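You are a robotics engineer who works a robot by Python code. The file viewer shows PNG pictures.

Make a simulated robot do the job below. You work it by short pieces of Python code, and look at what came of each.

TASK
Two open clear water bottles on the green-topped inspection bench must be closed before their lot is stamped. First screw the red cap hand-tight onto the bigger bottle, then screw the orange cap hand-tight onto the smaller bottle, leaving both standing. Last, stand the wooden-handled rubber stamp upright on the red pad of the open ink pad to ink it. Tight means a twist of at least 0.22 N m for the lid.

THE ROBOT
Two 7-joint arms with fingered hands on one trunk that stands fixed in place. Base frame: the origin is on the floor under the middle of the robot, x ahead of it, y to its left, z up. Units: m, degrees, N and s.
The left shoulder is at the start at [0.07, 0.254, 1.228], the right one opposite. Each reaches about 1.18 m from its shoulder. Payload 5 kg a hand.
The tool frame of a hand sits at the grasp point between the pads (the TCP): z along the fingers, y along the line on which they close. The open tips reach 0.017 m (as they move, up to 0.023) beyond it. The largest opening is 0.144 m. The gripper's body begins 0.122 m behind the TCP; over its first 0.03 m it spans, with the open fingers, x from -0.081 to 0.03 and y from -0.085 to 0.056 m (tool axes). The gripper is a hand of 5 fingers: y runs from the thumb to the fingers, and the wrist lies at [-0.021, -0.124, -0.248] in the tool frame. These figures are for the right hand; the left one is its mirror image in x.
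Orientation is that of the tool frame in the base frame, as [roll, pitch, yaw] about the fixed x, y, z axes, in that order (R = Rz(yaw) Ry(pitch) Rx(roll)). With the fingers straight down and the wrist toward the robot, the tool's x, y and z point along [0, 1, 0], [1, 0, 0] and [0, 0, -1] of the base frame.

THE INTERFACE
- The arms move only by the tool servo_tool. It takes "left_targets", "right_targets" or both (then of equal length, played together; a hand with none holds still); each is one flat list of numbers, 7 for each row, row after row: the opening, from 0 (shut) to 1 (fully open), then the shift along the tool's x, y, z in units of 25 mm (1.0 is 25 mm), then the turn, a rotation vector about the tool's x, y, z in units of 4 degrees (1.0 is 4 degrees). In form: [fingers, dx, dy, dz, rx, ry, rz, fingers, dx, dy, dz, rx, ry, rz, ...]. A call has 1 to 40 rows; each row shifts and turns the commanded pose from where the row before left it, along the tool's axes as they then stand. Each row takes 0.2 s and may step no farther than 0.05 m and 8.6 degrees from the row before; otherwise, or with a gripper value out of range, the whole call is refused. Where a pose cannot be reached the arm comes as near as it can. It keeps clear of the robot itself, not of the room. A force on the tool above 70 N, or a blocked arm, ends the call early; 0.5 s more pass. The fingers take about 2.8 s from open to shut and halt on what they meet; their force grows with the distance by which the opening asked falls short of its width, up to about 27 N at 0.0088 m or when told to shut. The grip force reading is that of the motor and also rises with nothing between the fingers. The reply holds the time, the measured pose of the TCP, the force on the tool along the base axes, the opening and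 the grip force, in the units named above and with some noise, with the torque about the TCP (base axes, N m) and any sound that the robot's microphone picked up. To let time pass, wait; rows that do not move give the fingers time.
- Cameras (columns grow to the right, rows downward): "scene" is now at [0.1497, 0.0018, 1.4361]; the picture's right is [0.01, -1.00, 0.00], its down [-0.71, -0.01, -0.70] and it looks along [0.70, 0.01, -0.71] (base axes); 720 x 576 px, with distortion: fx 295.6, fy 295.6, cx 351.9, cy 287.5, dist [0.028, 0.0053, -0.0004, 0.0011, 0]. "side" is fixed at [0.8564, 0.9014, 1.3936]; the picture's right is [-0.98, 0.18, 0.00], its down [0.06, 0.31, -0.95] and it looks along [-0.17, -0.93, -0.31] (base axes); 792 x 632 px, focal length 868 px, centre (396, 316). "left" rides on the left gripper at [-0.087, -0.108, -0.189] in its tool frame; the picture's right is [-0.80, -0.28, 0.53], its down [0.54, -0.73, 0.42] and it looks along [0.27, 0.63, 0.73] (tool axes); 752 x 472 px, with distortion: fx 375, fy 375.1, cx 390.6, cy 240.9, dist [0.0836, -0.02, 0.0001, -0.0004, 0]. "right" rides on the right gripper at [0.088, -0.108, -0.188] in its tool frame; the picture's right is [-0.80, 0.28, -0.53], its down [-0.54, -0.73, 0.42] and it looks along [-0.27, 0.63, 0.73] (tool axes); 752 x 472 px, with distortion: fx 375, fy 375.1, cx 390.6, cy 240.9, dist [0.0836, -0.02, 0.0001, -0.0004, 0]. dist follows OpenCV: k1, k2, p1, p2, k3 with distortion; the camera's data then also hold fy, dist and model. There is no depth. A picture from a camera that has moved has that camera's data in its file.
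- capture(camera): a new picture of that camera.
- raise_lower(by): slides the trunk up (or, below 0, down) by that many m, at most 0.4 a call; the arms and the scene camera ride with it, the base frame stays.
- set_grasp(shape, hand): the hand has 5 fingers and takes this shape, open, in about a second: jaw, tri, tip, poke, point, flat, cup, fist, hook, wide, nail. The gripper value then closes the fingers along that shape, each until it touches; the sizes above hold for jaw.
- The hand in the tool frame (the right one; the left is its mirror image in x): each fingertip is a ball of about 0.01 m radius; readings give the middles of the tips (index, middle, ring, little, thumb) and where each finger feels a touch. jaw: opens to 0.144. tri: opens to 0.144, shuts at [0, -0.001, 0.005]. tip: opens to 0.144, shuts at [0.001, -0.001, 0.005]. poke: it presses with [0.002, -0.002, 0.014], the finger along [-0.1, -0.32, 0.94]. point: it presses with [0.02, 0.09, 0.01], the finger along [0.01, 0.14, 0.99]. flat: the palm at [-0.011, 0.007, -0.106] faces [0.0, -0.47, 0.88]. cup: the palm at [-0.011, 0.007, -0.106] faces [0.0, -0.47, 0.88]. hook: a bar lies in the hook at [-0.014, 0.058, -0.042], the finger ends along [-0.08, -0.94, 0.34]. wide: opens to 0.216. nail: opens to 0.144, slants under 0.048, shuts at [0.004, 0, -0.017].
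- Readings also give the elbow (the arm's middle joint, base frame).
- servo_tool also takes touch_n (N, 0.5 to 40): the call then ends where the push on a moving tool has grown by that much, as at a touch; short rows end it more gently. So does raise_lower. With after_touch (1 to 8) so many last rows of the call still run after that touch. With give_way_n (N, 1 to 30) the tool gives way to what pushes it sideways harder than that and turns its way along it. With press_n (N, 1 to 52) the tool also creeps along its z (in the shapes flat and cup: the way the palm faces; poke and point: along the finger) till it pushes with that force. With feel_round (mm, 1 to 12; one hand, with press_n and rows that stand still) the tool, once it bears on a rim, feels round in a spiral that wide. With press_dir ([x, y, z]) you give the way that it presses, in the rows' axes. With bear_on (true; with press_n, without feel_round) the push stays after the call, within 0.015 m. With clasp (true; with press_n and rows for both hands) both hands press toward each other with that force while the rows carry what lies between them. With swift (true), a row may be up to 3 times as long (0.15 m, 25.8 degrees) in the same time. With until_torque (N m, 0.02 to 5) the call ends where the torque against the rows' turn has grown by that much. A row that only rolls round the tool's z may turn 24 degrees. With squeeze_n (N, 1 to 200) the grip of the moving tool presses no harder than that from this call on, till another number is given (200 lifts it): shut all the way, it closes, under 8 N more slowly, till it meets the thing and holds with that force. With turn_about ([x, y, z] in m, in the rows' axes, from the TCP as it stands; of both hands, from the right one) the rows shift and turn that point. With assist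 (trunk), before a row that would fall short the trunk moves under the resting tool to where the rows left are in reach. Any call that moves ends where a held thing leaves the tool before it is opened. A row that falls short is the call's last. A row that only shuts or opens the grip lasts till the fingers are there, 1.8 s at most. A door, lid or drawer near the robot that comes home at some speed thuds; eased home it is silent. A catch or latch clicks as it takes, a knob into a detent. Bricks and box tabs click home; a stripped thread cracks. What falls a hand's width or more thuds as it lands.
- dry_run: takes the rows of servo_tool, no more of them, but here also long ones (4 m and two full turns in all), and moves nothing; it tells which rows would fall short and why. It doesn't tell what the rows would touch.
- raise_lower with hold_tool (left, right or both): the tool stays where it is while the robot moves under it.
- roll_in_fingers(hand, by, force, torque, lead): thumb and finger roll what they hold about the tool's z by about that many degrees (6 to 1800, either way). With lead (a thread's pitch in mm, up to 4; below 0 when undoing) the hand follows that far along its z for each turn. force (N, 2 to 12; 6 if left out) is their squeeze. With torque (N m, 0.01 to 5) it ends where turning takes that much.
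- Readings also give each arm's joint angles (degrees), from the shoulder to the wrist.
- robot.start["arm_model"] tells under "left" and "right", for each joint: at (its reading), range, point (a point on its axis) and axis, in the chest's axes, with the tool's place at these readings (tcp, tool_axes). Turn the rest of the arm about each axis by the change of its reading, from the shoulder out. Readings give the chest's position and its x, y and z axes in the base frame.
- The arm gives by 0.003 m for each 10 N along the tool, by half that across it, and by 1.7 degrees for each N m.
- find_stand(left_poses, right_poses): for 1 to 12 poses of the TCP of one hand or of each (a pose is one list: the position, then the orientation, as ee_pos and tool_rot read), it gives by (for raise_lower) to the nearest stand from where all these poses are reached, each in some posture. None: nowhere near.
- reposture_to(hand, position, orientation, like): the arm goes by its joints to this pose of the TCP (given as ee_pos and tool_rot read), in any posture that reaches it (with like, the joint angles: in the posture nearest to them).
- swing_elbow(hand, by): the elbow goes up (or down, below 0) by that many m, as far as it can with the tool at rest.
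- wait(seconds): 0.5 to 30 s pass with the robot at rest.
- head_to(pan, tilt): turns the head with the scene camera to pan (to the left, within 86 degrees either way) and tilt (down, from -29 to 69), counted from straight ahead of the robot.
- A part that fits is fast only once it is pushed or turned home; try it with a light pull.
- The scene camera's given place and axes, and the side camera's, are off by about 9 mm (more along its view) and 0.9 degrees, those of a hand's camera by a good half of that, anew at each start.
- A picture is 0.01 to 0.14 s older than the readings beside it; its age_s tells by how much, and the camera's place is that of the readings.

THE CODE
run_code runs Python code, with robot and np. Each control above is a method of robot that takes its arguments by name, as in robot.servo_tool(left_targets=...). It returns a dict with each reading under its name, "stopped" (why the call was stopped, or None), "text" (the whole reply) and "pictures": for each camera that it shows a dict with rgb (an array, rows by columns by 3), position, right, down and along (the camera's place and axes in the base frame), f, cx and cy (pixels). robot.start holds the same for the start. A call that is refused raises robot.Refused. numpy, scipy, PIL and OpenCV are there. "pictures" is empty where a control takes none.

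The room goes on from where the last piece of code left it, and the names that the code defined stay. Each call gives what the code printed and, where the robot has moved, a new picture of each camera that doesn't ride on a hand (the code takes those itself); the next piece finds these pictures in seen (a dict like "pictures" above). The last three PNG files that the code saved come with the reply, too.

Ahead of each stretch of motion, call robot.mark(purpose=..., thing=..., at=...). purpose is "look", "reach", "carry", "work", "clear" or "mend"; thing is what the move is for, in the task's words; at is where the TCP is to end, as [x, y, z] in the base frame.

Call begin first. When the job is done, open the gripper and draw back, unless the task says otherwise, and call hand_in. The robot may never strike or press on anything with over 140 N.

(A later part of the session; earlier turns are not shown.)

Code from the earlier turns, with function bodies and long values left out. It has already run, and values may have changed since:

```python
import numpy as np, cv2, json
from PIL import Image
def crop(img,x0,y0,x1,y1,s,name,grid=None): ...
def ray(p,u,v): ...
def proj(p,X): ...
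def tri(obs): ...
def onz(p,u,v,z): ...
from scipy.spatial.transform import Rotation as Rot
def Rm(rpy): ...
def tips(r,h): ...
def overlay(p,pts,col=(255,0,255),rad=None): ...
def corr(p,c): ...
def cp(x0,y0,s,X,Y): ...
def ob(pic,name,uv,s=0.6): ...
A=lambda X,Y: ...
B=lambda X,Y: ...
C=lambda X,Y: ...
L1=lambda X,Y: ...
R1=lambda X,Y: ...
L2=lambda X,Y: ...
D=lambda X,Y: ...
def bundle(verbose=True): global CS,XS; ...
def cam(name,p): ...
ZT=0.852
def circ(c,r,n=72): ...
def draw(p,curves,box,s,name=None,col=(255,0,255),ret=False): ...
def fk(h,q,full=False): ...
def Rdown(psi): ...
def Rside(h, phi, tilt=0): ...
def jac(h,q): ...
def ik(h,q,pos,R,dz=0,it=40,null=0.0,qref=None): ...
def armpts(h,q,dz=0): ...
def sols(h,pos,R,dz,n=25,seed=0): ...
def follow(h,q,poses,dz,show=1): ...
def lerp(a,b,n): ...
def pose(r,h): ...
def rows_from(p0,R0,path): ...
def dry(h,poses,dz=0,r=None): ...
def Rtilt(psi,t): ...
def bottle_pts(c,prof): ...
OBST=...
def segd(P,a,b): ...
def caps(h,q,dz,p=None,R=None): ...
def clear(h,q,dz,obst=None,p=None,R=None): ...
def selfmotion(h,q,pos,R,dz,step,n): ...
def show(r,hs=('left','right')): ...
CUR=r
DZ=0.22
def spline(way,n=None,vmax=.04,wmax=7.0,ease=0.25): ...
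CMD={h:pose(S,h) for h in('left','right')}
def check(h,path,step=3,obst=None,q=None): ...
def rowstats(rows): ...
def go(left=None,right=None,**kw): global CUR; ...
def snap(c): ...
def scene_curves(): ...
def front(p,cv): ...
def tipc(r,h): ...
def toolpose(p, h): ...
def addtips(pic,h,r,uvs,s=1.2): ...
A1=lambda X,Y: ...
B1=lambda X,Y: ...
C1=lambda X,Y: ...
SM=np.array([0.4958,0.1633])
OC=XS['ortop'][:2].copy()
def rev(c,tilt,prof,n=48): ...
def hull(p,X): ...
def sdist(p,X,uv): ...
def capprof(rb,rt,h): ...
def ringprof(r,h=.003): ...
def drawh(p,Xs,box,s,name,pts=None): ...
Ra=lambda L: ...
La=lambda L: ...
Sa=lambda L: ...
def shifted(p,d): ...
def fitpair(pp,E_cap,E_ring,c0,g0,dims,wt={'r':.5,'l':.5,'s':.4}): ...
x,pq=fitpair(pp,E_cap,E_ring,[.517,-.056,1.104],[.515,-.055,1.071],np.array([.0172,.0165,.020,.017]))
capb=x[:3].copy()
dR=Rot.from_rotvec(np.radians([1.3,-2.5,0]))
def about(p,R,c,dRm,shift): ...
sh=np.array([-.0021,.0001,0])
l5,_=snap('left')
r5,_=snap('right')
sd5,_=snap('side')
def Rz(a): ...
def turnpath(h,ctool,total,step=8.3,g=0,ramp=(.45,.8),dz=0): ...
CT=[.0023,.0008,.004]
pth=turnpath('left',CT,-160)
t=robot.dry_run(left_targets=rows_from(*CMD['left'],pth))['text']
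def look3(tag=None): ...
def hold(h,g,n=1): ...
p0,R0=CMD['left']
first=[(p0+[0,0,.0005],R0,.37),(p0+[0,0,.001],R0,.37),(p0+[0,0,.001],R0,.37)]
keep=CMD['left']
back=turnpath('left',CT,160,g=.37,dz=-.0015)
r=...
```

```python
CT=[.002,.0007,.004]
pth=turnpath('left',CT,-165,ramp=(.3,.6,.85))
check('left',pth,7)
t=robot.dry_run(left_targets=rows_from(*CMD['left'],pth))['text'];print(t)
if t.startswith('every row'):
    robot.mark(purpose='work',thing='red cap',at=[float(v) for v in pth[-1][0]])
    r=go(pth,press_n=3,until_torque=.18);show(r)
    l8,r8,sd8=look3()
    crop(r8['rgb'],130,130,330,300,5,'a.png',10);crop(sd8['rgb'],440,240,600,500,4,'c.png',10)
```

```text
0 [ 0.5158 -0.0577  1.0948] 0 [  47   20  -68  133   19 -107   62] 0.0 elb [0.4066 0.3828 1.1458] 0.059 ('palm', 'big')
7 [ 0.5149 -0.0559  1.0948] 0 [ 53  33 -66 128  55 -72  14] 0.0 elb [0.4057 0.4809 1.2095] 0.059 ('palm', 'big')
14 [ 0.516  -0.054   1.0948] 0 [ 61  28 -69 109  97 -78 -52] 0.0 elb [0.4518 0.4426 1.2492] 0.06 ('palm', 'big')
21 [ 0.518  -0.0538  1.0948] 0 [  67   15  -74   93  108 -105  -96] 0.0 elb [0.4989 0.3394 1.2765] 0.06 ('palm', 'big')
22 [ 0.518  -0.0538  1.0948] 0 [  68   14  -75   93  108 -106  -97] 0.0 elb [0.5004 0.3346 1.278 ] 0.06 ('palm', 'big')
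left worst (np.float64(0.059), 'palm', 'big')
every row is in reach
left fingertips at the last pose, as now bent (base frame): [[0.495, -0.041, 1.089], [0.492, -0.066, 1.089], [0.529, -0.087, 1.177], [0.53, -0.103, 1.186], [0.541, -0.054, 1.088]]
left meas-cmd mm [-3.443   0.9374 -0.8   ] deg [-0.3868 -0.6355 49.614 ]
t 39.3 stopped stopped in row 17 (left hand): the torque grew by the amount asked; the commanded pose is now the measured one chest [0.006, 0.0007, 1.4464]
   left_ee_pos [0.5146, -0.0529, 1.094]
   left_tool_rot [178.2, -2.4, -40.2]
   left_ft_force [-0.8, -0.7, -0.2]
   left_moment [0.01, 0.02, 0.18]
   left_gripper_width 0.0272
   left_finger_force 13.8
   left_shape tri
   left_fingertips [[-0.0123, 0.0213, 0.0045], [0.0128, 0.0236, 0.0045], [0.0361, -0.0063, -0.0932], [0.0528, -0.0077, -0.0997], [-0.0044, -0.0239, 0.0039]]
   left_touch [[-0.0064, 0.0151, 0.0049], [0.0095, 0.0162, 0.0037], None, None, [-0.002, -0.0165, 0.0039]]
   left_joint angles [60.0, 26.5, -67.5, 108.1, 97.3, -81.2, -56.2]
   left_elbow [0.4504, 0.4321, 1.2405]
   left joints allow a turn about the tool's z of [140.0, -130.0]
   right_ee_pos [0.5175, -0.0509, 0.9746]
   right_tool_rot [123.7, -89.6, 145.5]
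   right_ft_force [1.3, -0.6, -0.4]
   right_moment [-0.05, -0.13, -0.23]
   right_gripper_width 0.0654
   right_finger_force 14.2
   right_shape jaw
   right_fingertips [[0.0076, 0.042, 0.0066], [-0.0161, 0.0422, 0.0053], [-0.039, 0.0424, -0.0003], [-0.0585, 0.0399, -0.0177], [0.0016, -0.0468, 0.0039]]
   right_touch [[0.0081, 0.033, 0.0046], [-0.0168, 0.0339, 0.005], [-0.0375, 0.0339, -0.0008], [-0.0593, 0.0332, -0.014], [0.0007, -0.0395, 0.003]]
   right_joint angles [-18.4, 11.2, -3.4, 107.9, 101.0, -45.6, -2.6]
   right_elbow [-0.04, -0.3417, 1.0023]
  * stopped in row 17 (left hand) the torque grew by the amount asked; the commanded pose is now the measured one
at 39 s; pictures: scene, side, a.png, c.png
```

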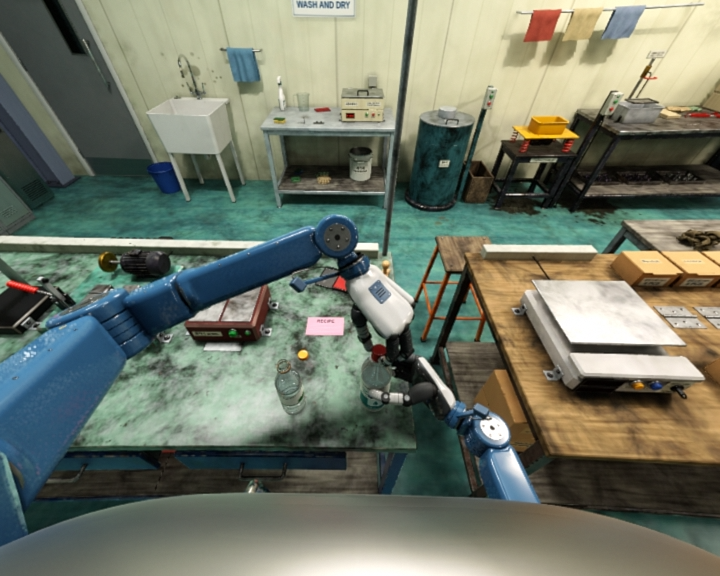

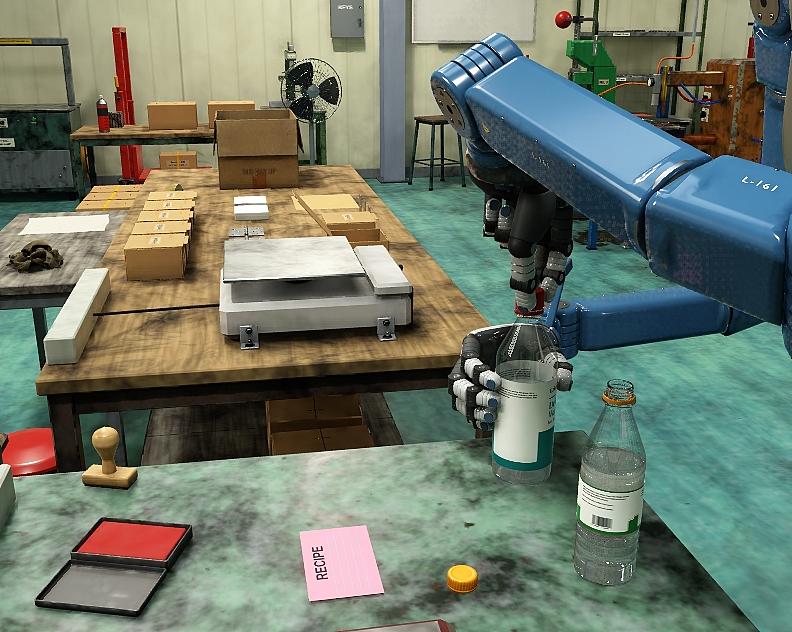

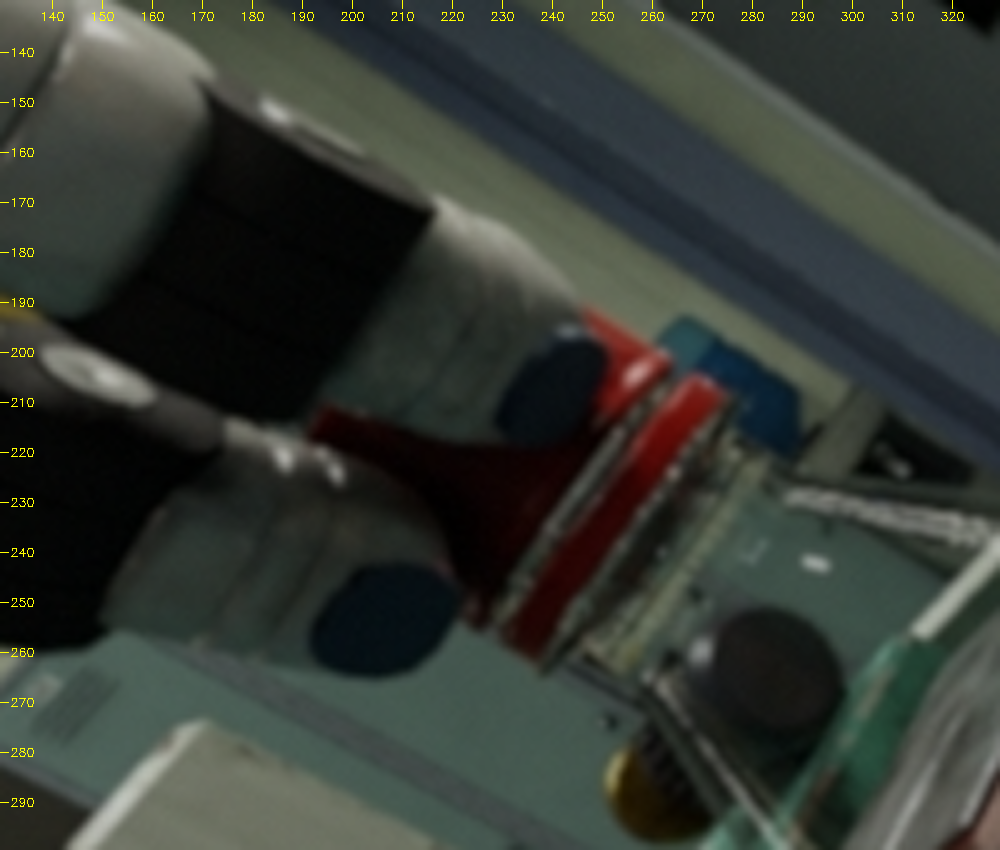

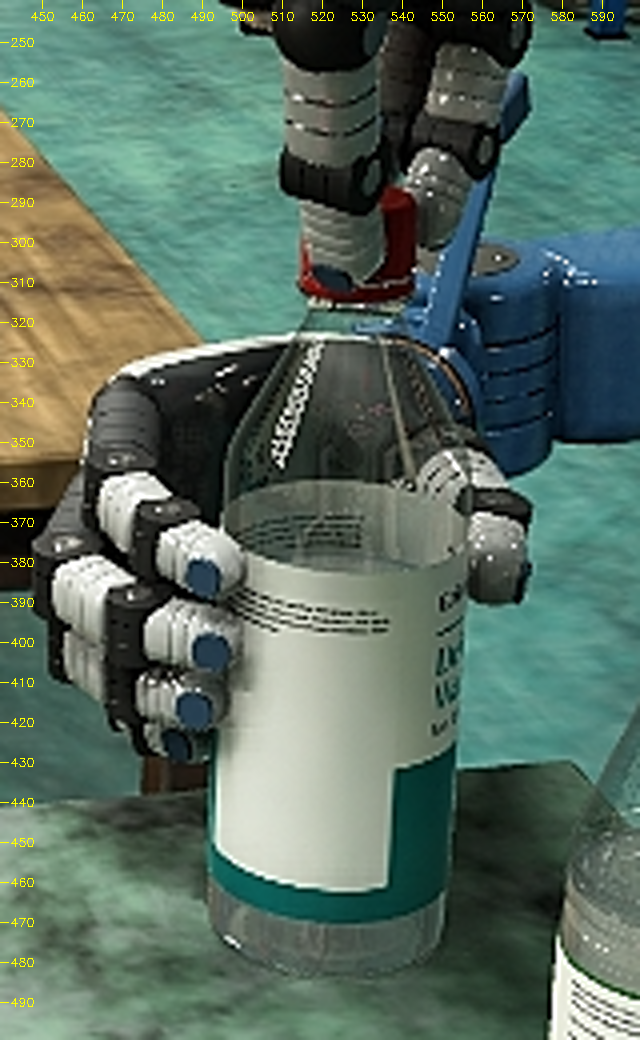

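```python
pth=turnpath('left',CT,-40,step=2.0,ramp=(.3,.7))
robot.mark(purpose='work',thing='red cap',at=[float(v) for v in pth[-1][0]])
y0=CUR['left_tool_rot'][2]
r=go(pth,until_torque=.17,squeeze_n=20);show(r);print('turned',r['left_tool_rot'][2]-y0)
l9,r9,sd9=look3()
crop(r9['rgb'],130,130,330,300,5,'a.png',10);crop(sd9['rgb'],440,240,600,500,4,'c.png',10)
```

```text
left meas-cmd mm [-0.2655  0.654  -2.    ] deg [-0.1359  0.0457 33.1957]
t 41.8 stopped stopped in row 6 (left hand): the torque grew by the amount asked; the commanded pose is now the measured one chest [0.0062, 0.0003, 1.4465]
   left_ee_pos [0.5159, -0.052, 1.092]
   left_tool_rot [178.1, -2.5, -47.0]
   left_ft_force [-1.0, 0.1, 0.2]
   left_moment [-0.06, 0.04, 0.36]
   left_gripper_width 0.0279
   left_finger_force 19.5
   left_shape tri
   left_fingertips [[-0.0117, 0.02, 0.0052], [0.0128, 0.0236, 0.0045], [0.0361, -0.0063, -0.0932], [0.0528, -0.0077, -0.0997], [-0.0021, -0.0227, 0.0023]]
   left_touch [[-0.0085, 0.0138, 0.0044], [0.0112, 0.0169, 0.0045], None, None, [-0.0002, -0.0147, 0.0044]]
   left_joint angles [60.5, 25.1, -67.7, 106.0, 99.6, -84.6, -62.5]
   left_elbow [0.4595, 0.4218, 1.2424]
   left joints allow a turn about the tool's z of [130.0, -140.0]
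   right_ee_pos [0.5195, -0.0517, 0.9752]
   right_tool_rot [143.4, -89.6, 124.9]
   right_ft_force [1.0, 0.5, 0.2]
   right_moment [-0.05, -0.03, -0.31]
   right_gripper_width 0.0648
   right_finger_force 14.1
   right_shape jaw
   right_fingertips [[0.0076, 0.042, 0.0066], [-0.0161, 0.0422, 0.0053], [-0.039, 0.0424, -0.0003], [-0.0604, 0.0395, -0.0176], [0.0014, -0.0466, 0.0054]]
   right_touch [[0.007, 0.0344, 0.0044], [-0.0158, 0.034, 0.0042], [-0.0386, 0.0347, 0.0002], [-0.0603, 0.0333, -0.0138], [0.001, -0.0391, 0.0041]]
   right_joint angles [-18.8, 10.8, -3.4, 108.3, 100.7, -44.8, -2.6]
   right_elbow [-0.0455, -0.3389, 1.0005]
  * stopped in row 6 (left hand) the torque grew by the amount asked; the commanded pose is now the measured one
turned -6.799999999999997
at 42 s; pictures: scene, side, a.png, c.png
```

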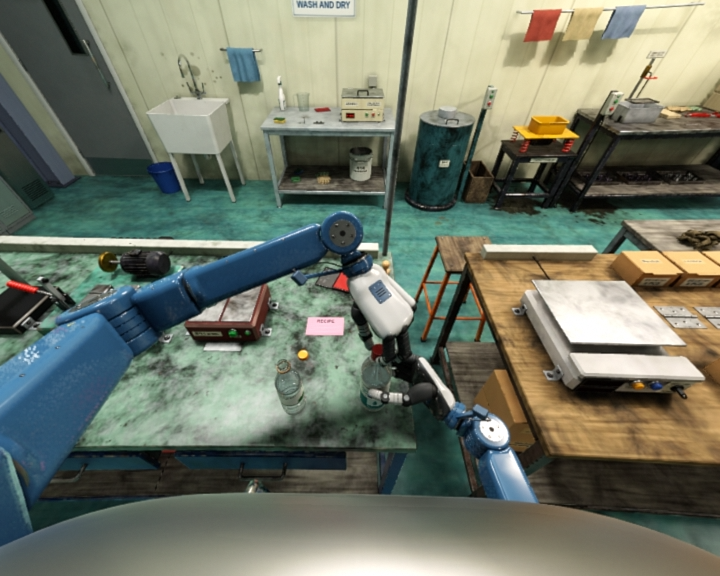

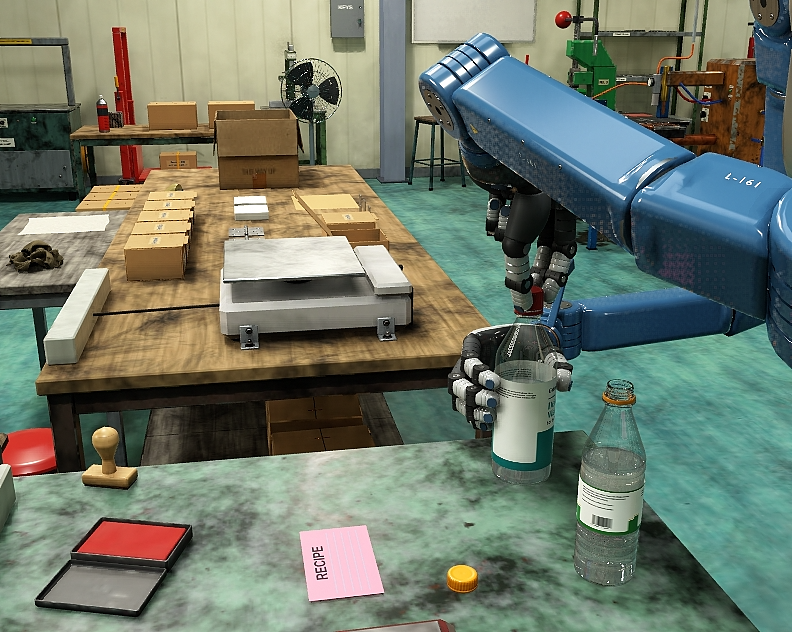

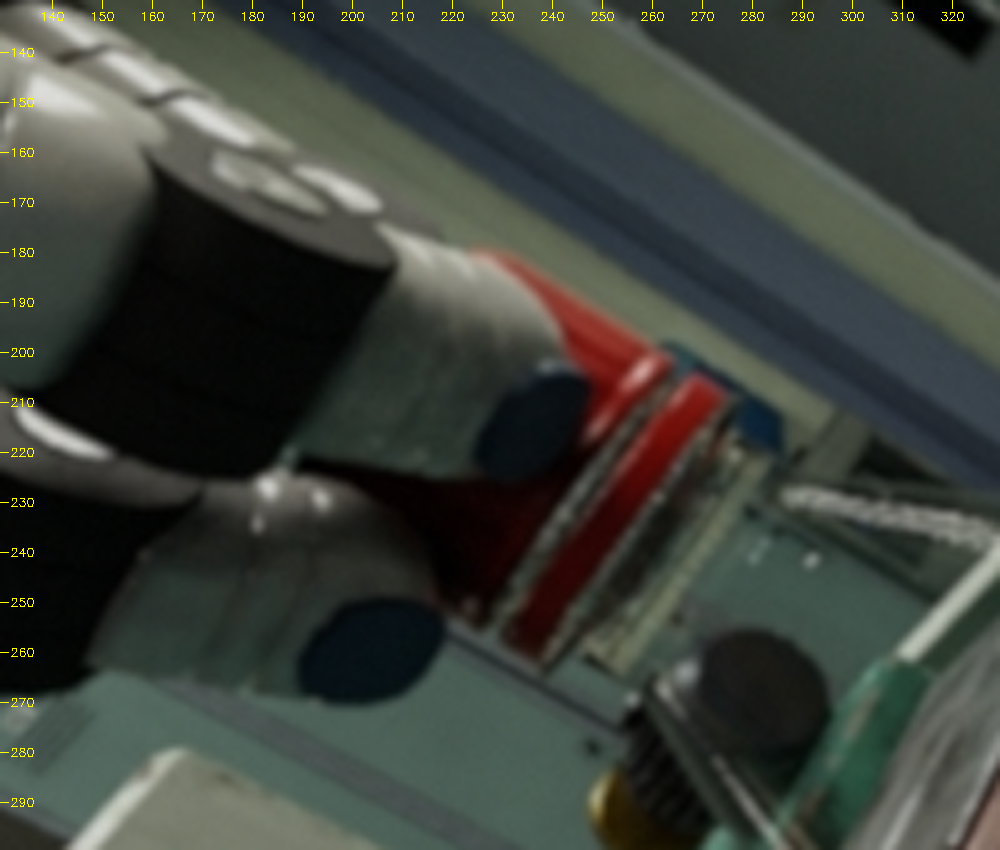

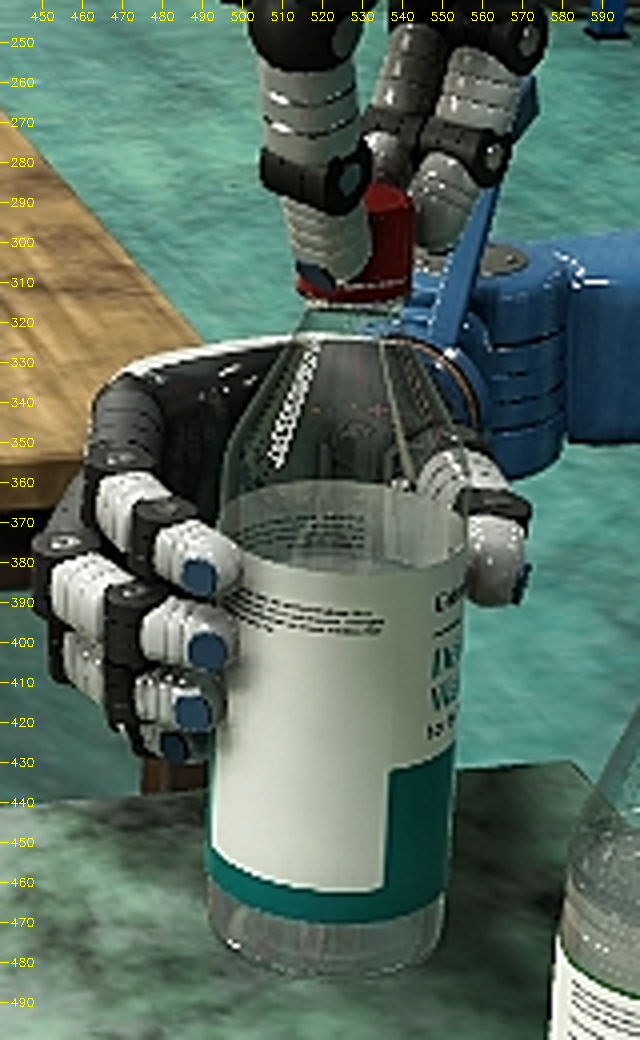

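```python
Image.fromarray(np.vstack([l8['rgb'],l9['rgb']])).save('a.png')
BIG=np.array([0.5165,-0.055]);OBST['big']=bottle_pts(BIG,[(ZT,.039),(1.005,.039),(1.062,.017),(1.098,.017)])
CMD['right']=(CMD['right'][0],CMD['right'][1])
np.set_printoptions(precision=3)
pR,RR=CMD['right']
for psi in(115,130):
    print('--- psi',psi)
    w1=[(pR,RR,1),([.525,-.14,.985],Rside('right',90),1),([.59,-.17,1.07],Rside('right',100,25),1)]
    Rm_=Rot.from_matrix([w1[-1][1],Rdown(psi)]);mid=(Rm_[0]*Rot.from_rotvec((Rm_[0].inv()*Rm_[1]).as_rotvec()*.55)).as_matrix()
    w2=[w1[-1],([.68,.0,1.13],mid,.7),([OC[0]+.005,OC[1]-.015,1.03],Rdown(psi-6),.45),([*OC,.93],Rdown(psi),.42),([*OC,.868],Rdown(psi),.35)]
    pth=spline(w1+w2[1:]);print(len(pth));q=check('right',pth,3)
```

```text
--- psi 115
30
0 [ 0.518 -0.064  0.975] 1.0 [-18  12  -3 107 102 -47  -2] 0.0 elb [-0.035 -0.351  0.999] 0.027 ('palm', 'big')
3 [ 0.535 -0.151  0.999] 1.0 [-16  20   3 108 105 -51   2] 0.0 elb [-0.017 -0.417  1.015] 0.118 ('palm', 'big')
6 [ 0.585 -0.17   1.065] 1.0 [ -3  35  -3 114  91 -53  20] 0.0 elb [ 0.083 -0.523  1.062] 0.166 ('palm', 'big')
9 [ 0.623 -0.149  1.095] 0.96 [ 14  39 -13 110  86 -63  17] 0.0 elb [ 0.192 -0.539  1.094] 0.177 ('palm', 'big')
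12 [ 0.659 -0.088  1.118] 0.86 [ 28  32 -22 101  89 -72   2] 0.0 elb [ 0.29  -0.491  1.107] 0.178 ('palm', 'big')
15 [ 0.678 -0.025  1.129] 0.74 [ 38  25 -29  92  91 -78 -15] 0.0 elb [ 0.363 -0.433  1.127] 0.189 ('palm', 'big')
18 [0.678 0.028 1.125] 0.65 [ 45  19 -35  88  89 -84 -29] 0.0 elb [ 0.41  -0.386  1.152] 0.194 ('palm', 'big')
21 [0.668 0.09  1.094] 0.54 [ 50  13 -44  86  82 -86 -40] 0.0 elb [ 0.439 -0.338  1.169] 0.153 ('fore', 'big')
24 [0.653 0.148 1.016] 0.44 [ 51   7 -54  81  75 -85 -54] 0.0 elb [ 0.446 -0.284  1.167] 0.089 ('fore', 'big')
27 [0.649 0.159 0.903] 0.4 [ 47   4 -57  70  74 -80 -67] 0.0 elb [ 0.425 -0.26   1.139] 0.023 ('fore', 'big')
29 [0.649 0.159 0.868] 0.35 [ 46   4 -58  66  73 -78 -70] 0.0 elb [ 0.418 -0.253  1.131] 0.006 ('fore', 'big')
right worst (np.float64(0.006), 'fore', 'big')
--- psi 130
31
0 [ 0.518 -0.064  0.975] 1.0 [-18  12  -3 107 102 -47  -2] 0.0 elb [-0.035 -0.351  0.999] 0.028 ('palm', 'big')
3 [ 0.536 -0.153  1.001] 1.0 [-16  21   3 108 105 -51   3] 0.0 elb [-0.015 -0.421  1.016] 0.12 ('palm', 'big')
6 [ 0.587 -0.17   1.067] 1.0 [ -2  36  -4 114  90 -54  21] 0.0 elb [ 0.089 -0.526  1.065] 0.168 ('palm', 'big')
9 [ 0.625 -0.148  1.096] 0.96 [ 15  39 -14 109  87 -64  16] 0.0 elb [ 0.199 -0.538  1.097] 0.178 ('palm', 'big')
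12 [ 0.658 -0.092  1.117] 0.86 [ 29  32 -22  99  91 -73  -2] 0.0 elb [ 0.295 -0.489  1.108] 0.18 ('palm', 'big')
15 [ 0.676 -0.033  1.128] 0.76 [ 39  24 -28  89  95 -81 -20] 0.0 elb [ 0.366 -0.428  1.127] 0.19 ('palm', 'big')
18 [0.679 0.016 1.128] 0.67 [ 46  18 -34  82  95 -89 -36] 0.0 elb [ 0.417 -0.377  1.155] 0.198 ('palm', 'big')
21 [0.672 0.071 1.107] 0.58 [ 51  12 -42  79  89 -92 -49] 0.0 elb [ 0.447 -0.329  1.178] 0.165 ('fore', 'big')
24 [0.658 0.131 1.054] 0.47 [ 54   6 -51  77  81 -93 -62] 0.0 elb [ 0.46  -0.277  1.187] 0.115 ('fore', 'big')
27 [0.65  0.159 0.942] 0.43 [ 51   2 -57  66  78 -89 -78] 0.0 elb [ 0.446 -0.236  1.167] 0.047 ('fore', 'big')
30 [0.649 0.159 0.868] 0.35 [ 49   0 -59  58  77 -85 -85] 0.0 elb [ 0.433 -0.22   1.151] 0.009 ('fore', 'big')
right worst (np.float64(0.009), 'fore', 'big')
at 42 s; pictures: a.png
```

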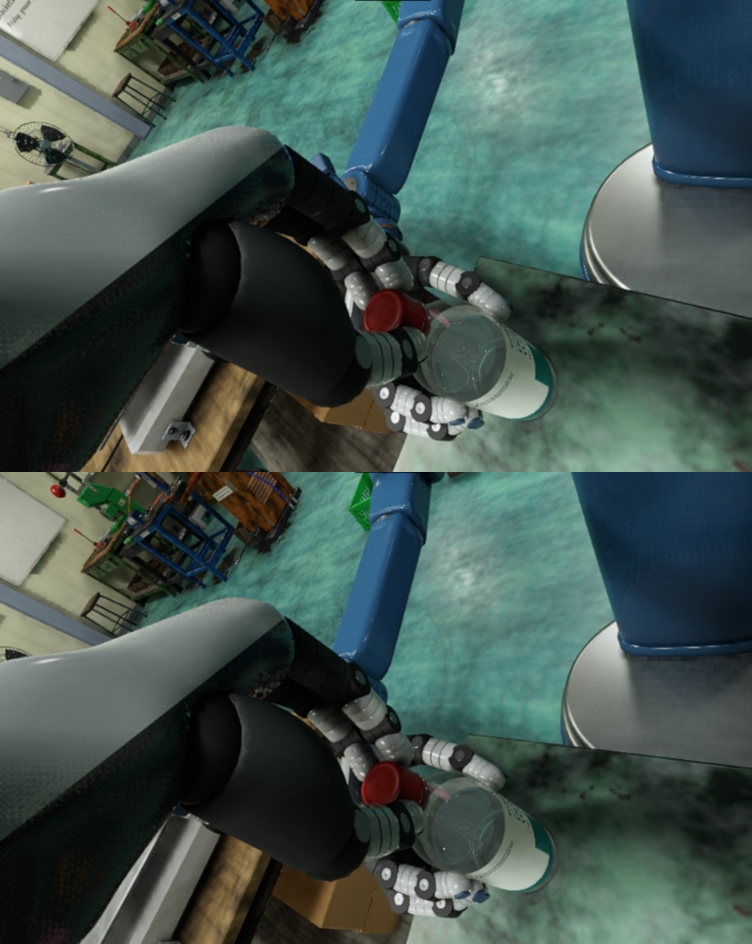

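```python
def fingercaps(h,p,R,g):
    m=np.array([1,1,1.]) if h=='right' else np.array([-1,1,1.]);t=lambda *v:p+R@(m*v);w=.011+.072*g;out={}
    for i,(x,z) in enumerate([(.01,.005),(-.015,.006),(-.039,0),(-.061,-.022)]):
        k=(x,.045+.045*g,-.05 if i<3 else -.065)
        out[f'f{i}']=(t(x,w,z),t(*k),.012);out[f'p{i}']=(t(*k),t(x,.04,-.105),.013)
    out['th']=(t(0,-w,.004),t(0,-.035-.03*g,-.07),.013);out['th2']=(t(0,-.035-.03*g,-.07),t(0,-.045,-.13),.024)
    return out
def segseg(a,b,c,d):
    P=a+(b-a)*np.linspace(0,1,12)[:,None];return segd(P,c,d)
def check2(pl,pr,step=3,ql=None,qr=None,skip=()):
    q={'left':ql if ql is not None else CUR['left_joint angles'],'right':qr if qr is not None else CUR['right_joint angles']}
    for i in range(len(pl)):
        cs={};line=f'{i:2d}'
        for h,pth in(('left',pl),('right',pr)):
            p,R,g=pth[i];q[h],e=ik(h,q[h],p,R,DZ);cs[h]={**caps(h,q[h],DZ,p,R),**fingercaps(h,p,R,g)}
            b=min((segd(OBST[n],a,b_)-r_,k,n) for k,(a,b_,r_) in cs[h].items() for n in OBST)
            low=min((min(a[2],b_[2])-r_-ZT,k) for k,(a,b_,r_) in cs[h].items())
            line+=f' | {h[0]} {p} g{g:.2f} q{np.round(q[h]).astype(int)} e{e:.3f} {b[0]:.3f} {b[1]}/{b[2]} low {low[0]:.3f}'
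        m=min((segseg(a,b,c,d)-r1_-r2_,k1,k2) for k1,(a,b,r1_) in cs['left'].items() for k2,(c,d,r2_) in cs['right'].items())
        if i%step==0 or i==len(pl)-1:print(line,f'| LR {m[0]:.3f}',m[1:])
    return q
def slerp(Ra_,Rb_,f): return Ra_@Rot.from_rotvec(Rot.from_matrix(Ra_.T@Rb_).as_rotvec()*f).as_matrix()
pL,RL=CMD['left'];pR,RR=CMD['right']
RLs=Rside('left',-90);PSI=115
wl=[(pL,RL,.4),(pL+[0,.003,.04],slerp(RL,RLs,.03),.5),([.53,.07,1.165],slerp(RL,RLs,.3),.7),([.525,.24,1.12],slerp(RL,RLs,.65),.9),([.503,.295,1.01],slerp(RL,RLs,.93),1),([SM[0],.285,.958],RLs,1)]
Rd=Rdown(PSI)
wr=[(pR,RR,.85),([.522,-.125,.982],slerp(RR,Rd,.01),1),([.585,-.175,1.06],slerp(RR,Rd,.2),1),([.685,-.02,1.12],slerp(RR,Rd,.62),1),([OC[0]+.01,OC[1]-.03,1.06],slerp(RR,Rd,.93),1),([*OC,1.0],Rd,1)]
N=30
pl_=[(pL,RL,.4)]*3+spline(wl,n=N)+[wl[-1]]*3
pr_=[(pR,RR,0)]*2+[(pR,RR,.85)]*4+spline(wr,n=N)
print(rowstats(rows_from(*CMD['left'],pl_)),rowstats(rows_from(*CMD['right'],pr_)))
qq=check2(pl_,pr_,2)
print(robot.dry_run(left_targets=rows_from(*CMD['left'],pl_),right_targets=rows_from(*CMD['right'],pr_))['text'])
```

```text
(36, np.float64(0.02454648087224419), np.float64(5.487608617806662)) (36, np.float64(0.030224532460624395), np.float64(5.410097651148208))
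 0 | l [ 0.516 -0.052  1.092] g0.40 q[ 61  25 -68 105 100 -85 -63] e0.000 0.011 th/big low 0.222 | r [ 0.518 -0.052  0.975] g0.00 q[-18  12  -4 107 101 -46  -2] e0.000 -0.006 f2/big low 0.042 | LR 0.080 ('th', 'f0')
 2 | l [ 0.516 -0.052  1.092] g0.40 q[ 61  25 -68 105 100 -85 -63] e0.000 0.011 th/big low 0.222 | r [ 0.518 -0.052  0.975] g0.85 q[-18  12  -4 107 101 -46  -2] e0.000 0.017 palm/big low 0.042 | LR 0.088 ('f1', 'th2')
 4 | l [ 0.516 -0.051  1.12 ] g0.47 q[ 62  25 -66 105 103 -85 -61] e0.000 0.024 th/big low 0.249 | r [ 0.518 -0.052  0.975] g0.85 q[-18  12  -4 107 101 -46  -2] e0.000 0.017 palm/big low 0.042 | LR 0.113 ('th', 'f0')
 6 | l [ 0.518 -0.032  1.147] g0.57 q[ 60  28 -62 105 109 -84 -57] e0.000 0.049 f1/big low 0.269 | r [ 0.518 -0.061  0.975] g0.87 q[-18  12  -3 107 102 -47  -2] e0.000 0.020 th/big low 0.042 | LR 0.143 ('th', 'f0')
 8 | l [0.524 0.003 1.158] g0.63 q[ 57  33 -58 104 115 -82 -54] e0.000 0.064 f1/big low 0.273 | r [ 0.52  -0.11   0.979] g0.98 q[-18  15   1 106 106 -50  -3] e0.000 0.042 th/big low 0.046 | LR 0.175 ('f2', 'f0')
10 | l [0.528 0.039 1.164] g0.66 q[ 53  38 -55 103 121 -80 -53] e0.000 0.076 f1/big low 0.272 | r [ 0.541 -0.154  1.009] g1.00 q[-12  20   3 104 109 -57  -4] e0.000 0.067 th/big low 0.073 | LR 0.180 ('f2', 'f0')
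12 | l [0.53  0.073 1.165] g0.70 q[ 49  43 -52 103 126 -78 -51] e0.000 0.071 th/small low 0.268 | r [ 0.57  -0.171  1.045] g1.00 q[ -4  24   2 101 110 -64  -7] e0.000 0.086 th/big low 0.082 | LR 0.182 ('f3', 'f0')
14 | l [0.53  0.108 1.162] g0.75 q[ 44  48 -49 102 132 -75 -50] e0.000 0.054 th/small low 0.260 | r [ 0.591 -0.174  1.065] g1.00 q[  3  26   0  98 111 -70 -11] e0.000 0.100 th/big low 0.093 | LR 0.194 ('f3', 'f0')
16 | l [0.529 0.149 1.155] g0.79 q[ 38  53 -46 101 139 -72 -50] e0.000 0.048 th/small low 0.250 | r [ 0.614 -0.162  1.08 ] g1.00 q[ 11  27  -4  94 110 -75 -16] e0.000 0.105 th/big low 0.107 | LR 0.207 ('f3', 'f0')
18 | l [0.528 0.189 1.144] g0.84 q[ 32  58 -43 100 146 -69 -50] e0.000 0.060 th/small low 0.237 | r [ 0.639 -0.136  1.096] g1.00 q[ 20  26  -9  90 107 -79 -21] e0.000 0.104 th/big low 0.124 | LR 0.213 ('f2', 'f0')
20 | l [0.526 0.223 1.13 ] g0.88 q[ 25  61 -41  99 152 -67 -51] e0.000 0.082 th/small low 0.225 | r [ 0.662 -0.098  1.109] g1.00 q[ 28  24 -15  86 104 -83 -25] e0.000 0.105 th/big low 0.144 | LR 0.208 ('f2', 'f0')
22 | l [0.524 0.247 1.115] g0.91 q[ 19  64 -39  98 159 -63 -51] e0.000 0.097 f1/small low 0.212 | r [ 0.679 -0.055  1.117] g1.00 q[ 35  21 -20  83 100 -86 -30] e0.000 0.111 th/big low 0.166 | LR 0.195 ('f2', 'f0')
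24 | l [0.52  0.267 1.093] g0.95 q[  9  65 -34  98 164 -59 -50] e0.000 0.096 f1/small low 0.177 | r [ 0.685 -0.018  1.12 ] g1.00 q[ 40  18 -25  81  96 -88 -35] e0.000 0.120 th/big low 0.186 | LR 0.181 ('f1', 'f0')
26 | l [0.513 0.284 1.064] g0.98 q[ -3  62 -24  98 164 -56 -46] e0.000 0.102 f0/small low 0.136 | r [0.682 0.019 1.115] g1.00 q[ 44  15 -30  81  92 -90 -40] e0.000 0.125 th/big low 0.201 | LR 0.165 ('f0', 'f0')
28 | l [0.506 0.294 1.029] g1.00 q[-12  58 -17  97 164 -52 -42] e0.000 0.106 f1/small low 0.095 | r [0.676 0.058 1.102] g1.00 q[ 46  12 -35  81  88 -91 -45] e0.000 0.132 th/big low 0.210 | LR 0.146 ('f0', 'f0')
30 | l [0.499 0.292 0.985] g1.00 q[-18  54 -15  97 164 -47 -40] e0.000 0.101 f1/small low 0.050 | r [0.667 0.098 1.082] g1.00 q[ 49   9 -41  80  83 -91 -49] e0.000 0.121 f0/small low 0.198 | LR 0.129 ('f0', 'f0')
32 | l [0.496 0.285 0.958] g1.00 q[-19  51 -15  96 164 -44 -39] e0.000 0.097 f1/small low 0.025 | r [0.658 0.136 1.052] g1.00 q[ 50   6 -47  79  78 -91 -54] e0.000 0.101 fore/big low 0.176 | LR 0.094 ('f0', 'f0')
34 | l [np.float64(0.4958), 0.285, 0.958] g1.00 q[-19  51 -15  96 164 -44 -39] e0.000 0.097 f1/small low 0.025 | r [0.651 0.156 1.008] g1.00 q[ 49   4 -51  78  74 -89 -59] e0.000 0.071 fore/big low 0.138 | LR 0.046 ('f0', 'f0')
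35 | l [np.float64(0.4958), 0.285, 0.958] g1.00 q[-19  51 -15  96 164 -44 -39] e0.000 0.097 f1/small low 0.025 | r [0.649 0.159 1.   ] g1.00 q[ 49   4 -52  77  73 -88 -60] e0.000 0.066 fore/big low 0.130 | LR 0.038 ('f0', 'f0')
every row is in reach
left fingertips at the last pose, as now bent (base frame): [[0.519, 0.279, 0.97], [0.522, 0.279, 0.945], [0.494, 0.377, 0.922], [0.492, 0.384, 0.906], [0.476, 0.281, 0.96]]
right fingertips at the last pose, as now bent (base frame): [[0.629, 0.193, 0.994], [0.651, 0.202, 0.995], [0.672, 0.213, 1.0], [0.692, 0.219, 1.018], [0.672, 0.114, 0.995]]
at 42 s; pictures: scene, side
```

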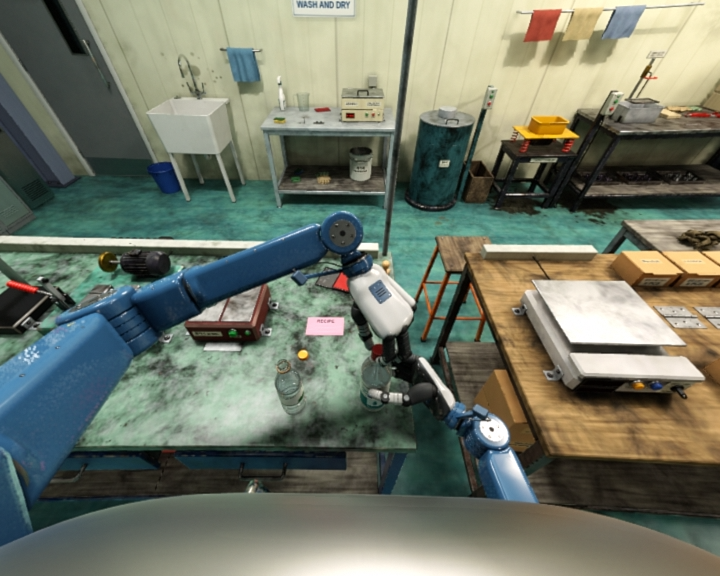

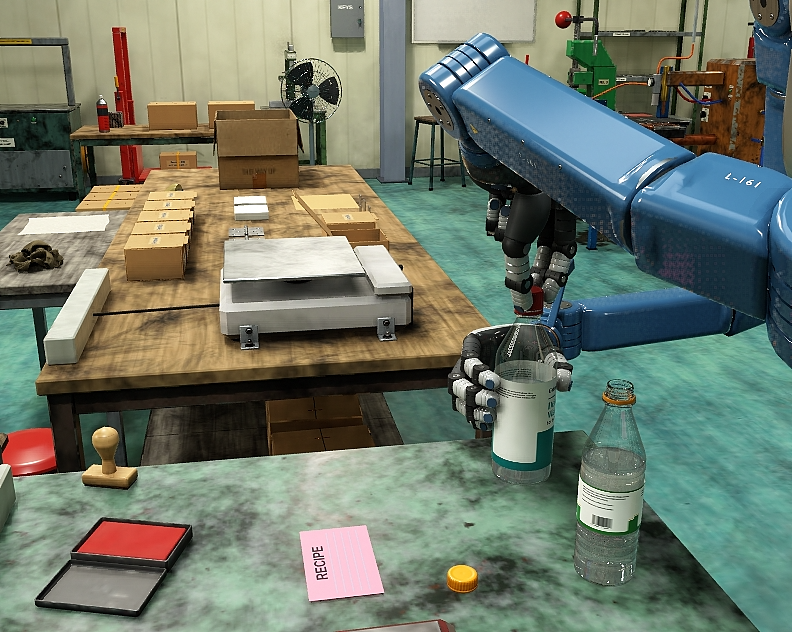

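```python
PHI=-68;RLs=Rside('left',PHI);zl=RLs[:,2]
PRE=np.array([*SM,.958])-.115*zl
Rmid=slerp(Rdown(-80),RLs,.35)
wl=[(pL,RL,.4),(pL+[0,.003,.04],slerp(RL,Rmid,.06),.5),([.525,.07,1.17],slerp(RL,Rmid,.6),.7),([.50,.235,1.13],slerp(Rmid,RLs,.3),.9),(PRE+[.003,.012,.055],slerp(Rmid,RLs,.85),1),(PRE,RLs,1)]
N=26
pl_=[(pL,RL,.4)]*3+spline(wl,n=N)+[wl[-1]]*3
pr_=[(pR,RR,0)]*2+[(pR,RR,.85)]*4+spline(wr,n=N)
print(rowstats(rows_from(*CMD['left'],pl_)),rowstats(rows_from(*CMD['right'],pr_)))
qq=check2(pl_,pr_,2)
print(armpts('left',qq['left'],DZ)[3])
print(robot.dry_run(left_targets=rows_from(*CMD['left'],pl_),right_targets=rows_from(*CMD['right'],pr_))['text'])
```

```text
(32, np.float64(0.02768896597313475), np.float64(7.2885792372752904)) (32, np.float64(0.03500035141251078), np.float64(6.3224300372743185))
 0 | l [ 0.516 -0.052  1.092] g0.40 q[ 61  25 -68 105 100 -85 -63] e0.000 0.011 th/big low 0.222 | r [ 0.518 -0.052  0.975] g0.00 q[-18  12  -4 107 101 -46  -2] e0.000 -0.006 f2/big low 0.042 | LR 0.080 ('th', 'f0')
 2 | l [ 0.516 -0.052  1.092] g0.40 q[ 61  25 -68 105 100 -85 -63] e0.000 0.011 th/big low 0.222 | r [ 0.518 -0.052  0.975] g0.85 q[-18  12  -4 107 101 -46  -2] e0.000 0.017 palm/big low 0.042 | LR 0.088 ('f1', 'th2')
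 4 | l [ 0.516 -0.05   1.129] g0.49 q[ 62  26 -65 107 102 -84 -58] e0.000 0.032 th/big low 0.257 | r [ 0.518 -0.052  0.975] g0.85 q[-18  12  -4 107 101 -46  -2] e0.000 0.017 palm/big low 0.042 | LR 0.122 ('th', 'f0')
 6 | l [ 0.518 -0.026  1.153] g0.59 q[ 60  32 -61 110 104 -79 -49] e0.000 0.052 f1/big low 0.275 | r [ 0.518 -0.063  0.975] g0.87 q[-18  12  -3 107 102 -47  -2] e0.000 0.021 th/big low 0.042 | LR 0.155 ('th', 'f0')
 8 | l [0.522 0.013 1.165] g0.64 q[ 56  40 -57 114 106 -72 -41] e0.000 0.068 f1/big low 0.282 | r [ 0.521 -0.119  0.981] g1.00 q[-17  16   2 106 107 -51  -3] e0.000 0.048 th/big low 0.048 | LR 0.179 ('f2', 'f0')
10 | l [0.525 0.054 1.17 ] g0.68 q[ 51  48 -53 117 108 -65 -34] e0.000 0.083 f1/big low 0.283 | r [ 0.551 -0.162  1.022] g1.00 q[-10  22   3 103 110 -59  -5] e0.000 0.072 th/big low 0.075 | LR 0.184 ('f2', 'f0')
12 | l [0.524 0.093 1.169] g0.73 q[ 45  56 -49 120 110 -56 -28] e0.000 0.070 th/small low 0.278 | r [ 0.581 -0.175  1.057] g1.00 q[  0  26   1  99 111 -67  -9] e0.000 0.094 th/big low 0.087 | LR 0.197 ('f2', 'f0')
14 | l [0.52  0.138 1.163] g0.78 q[ 36  65 -45 123 115 -46 -26] e0.000 0.061 th/small low 0.269 | r [ 0.606 -0.168  1.075] g1.00 q[  9  27  -3  95 110 -73 -15] e0.000 0.104 th/big low 0.102 | LR 0.220 ('f2', 'f0')
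16 | l [0.513 0.184 1.152] g0.83 q[ 24  75 -40 124 128 -35 -31] e0.000 0.068 th/small low 0.256 | r [ 0.634 -0.141  1.093] g1.00 q[ 19  26  -8  91 108 -79 -20] e0.000 0.104 th/big low 0.121 | LR 0.233 ('f1', 'f0')
18 | l [0.504 0.223 1.137] g0.88 q[  6  82 -31 124 152 -25 -48] e0.000 0.086 th/small low 0.241 | r [ 0.662 -0.098  1.109] g1.00 q[ 28  24 -15  86 104 -83 -25] e0.000 0.105 th/big low 0.144 | LR 0.233 ('f0', 'f0')
20 | l [0.493 0.247 1.118] g0.92 q[-27  77  -3 124 164 -23 -55] e0.000 0.096 f1/small low 0.224 | r [ 0.681 -0.049  1.118] g1.00 q[ 36  20 -21  83  99 -86 -31] e0.000 0.113 th/big low 0.170 | LR 0.218 ('f0', 'f0')
22 | l [0.477 0.267 1.085] g0.96 q[-37  65   4 122 164 -25 -53] e0.000 0.094 f0/small low 0.195 | r [ 0.685 -0.006  1.119] g1.00 q[ 42  17 -27  81  95 -89 -37] e0.000 0.121 th/big low 0.192 | LR 0.208 ('f0', 'f0')
24 | l [0.461 0.28  1.041] g0.99 q[-40  52   4 118 164 -27 -52] e0.000 0.100 f0/small low 0.131 | r [0.679 0.038 1.109] g1.00 q[ 45  14 -32  81  90 -91 -42] e0.000 0.128 th/big low 0.207 | LR 0.197 ('f0', 'f0')
26 | l [0.454 0.279 0.99 ] g1.00 q[-39  40   2 113 164 -28 -50] e0.000 0.096 f1/small low 0.063 | r [0.67  0.085 1.09 ] g1.00 q[ 48  10 -39  80  85 -91 -48] e0.000 0.129 f0/small low 0.203 | LR 0.178 ('f0', 'f0')
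28 | l [0.453 0.27  0.958] g1.00 q[-38  34   0 110 164 -28 -49] e0.000 0.092 f1/small low 0.025 | r [0.659 0.13  1.059] g1.00 q[ 50   6 -46  79  79 -91 -54] e0.000 0.106 f0/small low 0.182 | LR 0.136 ('f0', 'f0')
30 | l [0.453 0.27  0.958] g1.00 q[-38  34   0 110 164 -28 -49] e0.000 0.092 f1/small low 0.025 | r [0.651 0.156 1.01 ] g1.00 q[ 49   4 -51  78  74 -89 -59] e0.000 0.072 fore/big low 0.139 | LR 0.086 ('f0', 'f0')
31 | l [0.453 0.27  0.958] g1.00 q[-38  34   0 110 164 -28 -49] e0.000 0.092 f1/small low 0.025 | r [0.649 0.159 1.   ] g1.00 q[ 49   4 -52  77  73 -88 -60] e0.000 0.066 fore/big low 0.130 | LR 0.079 ('f0', 'f0')
[-0.143  0.517  1.12 ]
every row is in reach
left fingertips at the last pose, as now bent (base frame): [[0.476, 0.272, 0.971], [0.479, 0.273, 0.946], [0.416, 0.354, 0.923], [0.412, 0.36, 0.907], [0.436, 0.258, 0.961]]
right fingertips at the last pose, as now bent (base frame): [[0.629, 0.193, 0.993], [0.651, 0.202, 0.994], [0.672, 0.213, 0.999], [0.692, 0.218, 1.018], [0.672, 0.114, 0.995]]
at 42 s; pictures: scene, side
```

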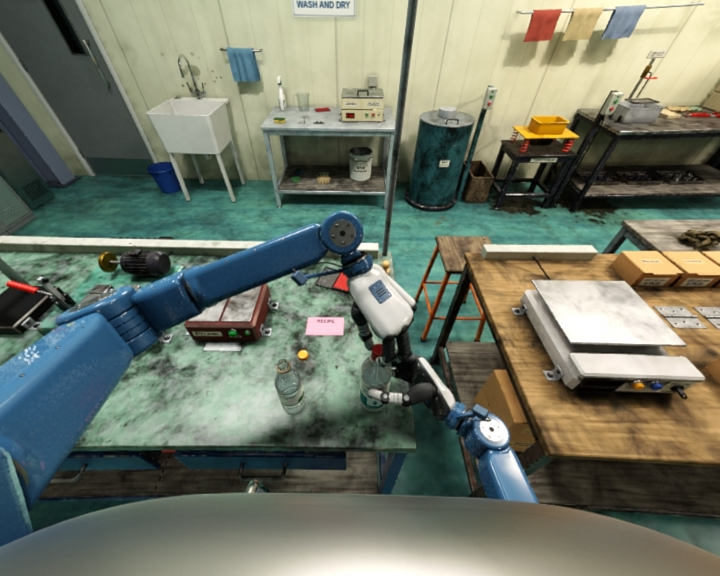

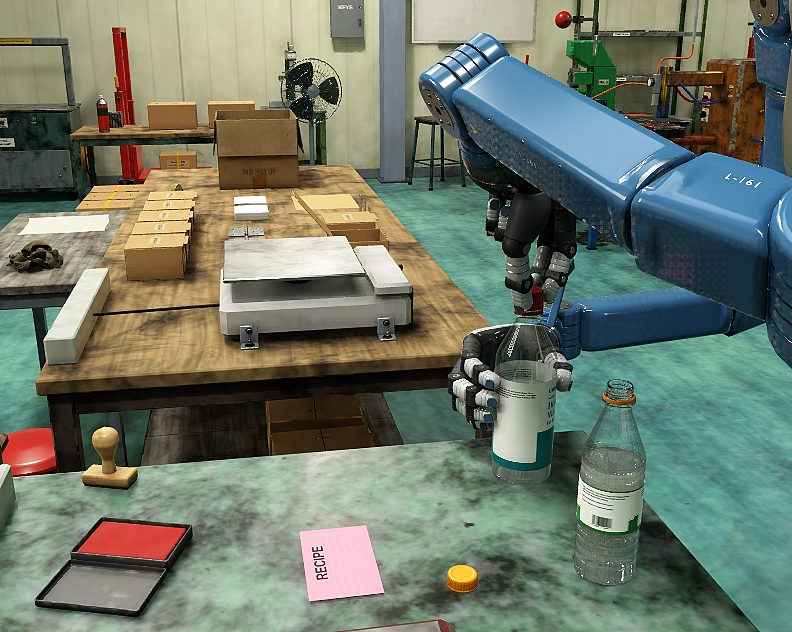

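```python
def simq(h,pth,q):
    Q=[np.array(q,float)]
    for p,R,g in pth: Q.append(ik(h,Q[-1],p,R,DZ)[0])
    return np.array(Q)
def lpath(phi,tilt,f2,f3,f4,xm,N=26):
    RLs=Rside('left',phi,tilt);PRE=np.array([*SM,.958])-.115*Rside('left',phi)[:,2]
    return [(pL,RL,.4),(pL+[0,.003,.04],slerp(RL,RLs,.03),.5),([xm,.07,1.165],slerp(RL,RLs,f2),.7),([xm,.235,1.115],slerp(RL,RLs,f3),.9),(PRE+[(xm-PRE[0])*.25,.012,.05],slerp(RL,RLs,f4),1),(PRE,RLs,1)]
out=[]
for phi in(-80,-90):
  for tilt in(0,7):
    for f in((.15,.35,.8),(.3,.65,.93),(.55,.9,.99)):
      for xm in(.525,.58):
        Q=simq('left',spline(lpath(phi,tilt,*f,xm),n=26),CUR['left_joint angles'])
        print(phi,tilt,f,xm,'len',np.abs(np.diff(Q,axis=0)).sum().round(),'maxstep',np.abs(np.diff(Q,axis=0)).max().round(1),'q5max',Q[:,4].max().round(),'q2max',Q[:,1].max().round(),Q[-1].round())
```

```text
-80 0 (0.15, 0.35, 0.8) 0.525 len 393.0 maxstep 8.4 q5max 164.0 q2max 65.0 [-30.  44.  -6. 103. 164. -36. -43.]
-80 0 (0.15, 0.35, 0.8) 0.58 len 402.0 maxstep 8.5 q5max 164.0 q2max 62.0 [-30.  44.  -6. 103. 164. -36. -43.]
-80 0 (0.3, 0.65, 0.93) 0.525 len 365.0 maxstep 8.1 q5max 164.0 q2max 64.0 [-30.  44.  -6. 103. 164. -36. -43.]
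-80 0 (0.3, 0.65, 0.93) 0.58 len 363.0 maxstep 8.9 q5max 164.0 q2max 60.0 [-30.  44.  -6. 103. 164. -36. -43.]
-80 0 (0.55, 0.9, 0.99) 0.525 len 403.0 maxstep 7.6 q5max 164.0 q2max 61.0 [-30.  44.  -6. 103. 163. -36. -42.]
-80 0 (0.55, 0.9, 0.99) 0.58 len 392.0 maxstep 8.3 q5max 164.0 q2max 58.0 [-30.  44.  -6. 103. 163. -36. -42.]
-80 7 (0.15, 0.35, 0.8) 0.525 len 401.0 maxstep 10.0 q5max 164.0 q2max 69.0 [-31.  49.  -7. 108. 164. -29. -45.]
-80 7 (0.15, 0.35, 0.8) 0.58 len 407.0 maxstep 9.9 q5max 164.0 q2max 66.0 [-31.  49.  -7. 108. 164. -29. -45.]
-80 7 (0.3, 0.65, 0.93) 0.525 len 381.0 maxstep 9.7 q5max 164.0 q2max 69.0 [-31.  49.  -7. 108. 164. -29. -45.]
-80 7 (0.3, 0.65, 0.93) 0.58 len 374.0 maxstep 9.4 q5max 164.0 q2max 65.0 [-31.  49.  -7. 108. 164. -29. -45.]
-80 7 (0.55, 0.9, 0.99) 0.525 len 421.0 maxstep 8.1 q5max 164.0 q2max 65.0 [-31.  49.  -6. 108. 162. -29. -44.]
-80 7 (0.55, 0.9, 0.99) 0.58 len 406.0 maxstep 9.1 q5max 164.0 q2max 63.0 [-31.  49.  -6. 108. 162. -29. -44.]
-90 0 (0.15, 0.35, 0.8) 0.525 len 359.0 maxstep 7.8 q5max 164.0 q2max 64.0 [-19.  51. -15.  97. 164. -44. -39.]
-90 0 (0.15, 0.35, 0.8) 0.58 len 371.0 maxstep 7.8 q5max 164.0 q2max 61.0 [-19.  51. -15.  97. 164. -44. -39.]
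-90 0 (0.3, 0.65, 0.93) 0.525 len 332.0 maxstep 7.6 q5max 164.0 q2max 64.0 [-19.  51. -15.  97. 164. -44. -39.]
-90 0 (0.3, 0.65, 0.93) 0.58 len 335.0 maxstep 8.3 q5max 164.0 q2max 61.0 [-19.  51. -15.  97. 164. -44. -39.]
-90 0 (0.55, 0.9, 0.99) 0.525 len 378.0 maxstep 8.7 q5max 164.0 q2max 64.0 [-19.  50. -14.  97. 162. -44. -38.]
-90 0 (0.55, 0.9, 0.99) 0.58 len 363.0 maxstep 8.7 q5max 164.0 q2max 61.0 [-19.  50. -15.  97. 163. -44. -38.]
-90 7 (0.15, 0.35, 0.8) 0.525 len 359.0 maxstep 7.7 q5max 164.0 q2max 67.0 [-20.  56. -17. 101. 164. -37. -41.]
-90 7 (0.15, 0.35, 0.8) 0.58 len 371.0 maxstep 7.6 q5max 164.0 q2max 65.0 [-20.  56. -17. 101. 164. -37. -41.]
-90 7 (0.3, 0.65, 0.93) 0.525 len 339.0 maxstep 7.8 q5max 164.0 q2max 69.0 [-20.  56. -17. 101. 164. -37. -41.]
-90 7 (0.3, 0.65, 0.93) 0.58 len 342.0 maxstep 8.5 q5max 164.0 q2max 65.0 [-20.  56. -17. 101. 164. -37. -41.]
-90 7 (0.55, 0.9, 0.99) 0.525 len 391.0 maxstep 9.0 q5max 164.0 q2max 68.0 [-20.  55. -15. 101. 162. -37. -40.]
-90 7 (0.55, 0.9, 0.99) 0.58 len 373.0 maxstep 8.3 q5max 164.0 q2max 65.0 [-20.  55. -16. 101. 163. -37. -40.]
at 42 s; pictures: none, as the robot has not moved
```

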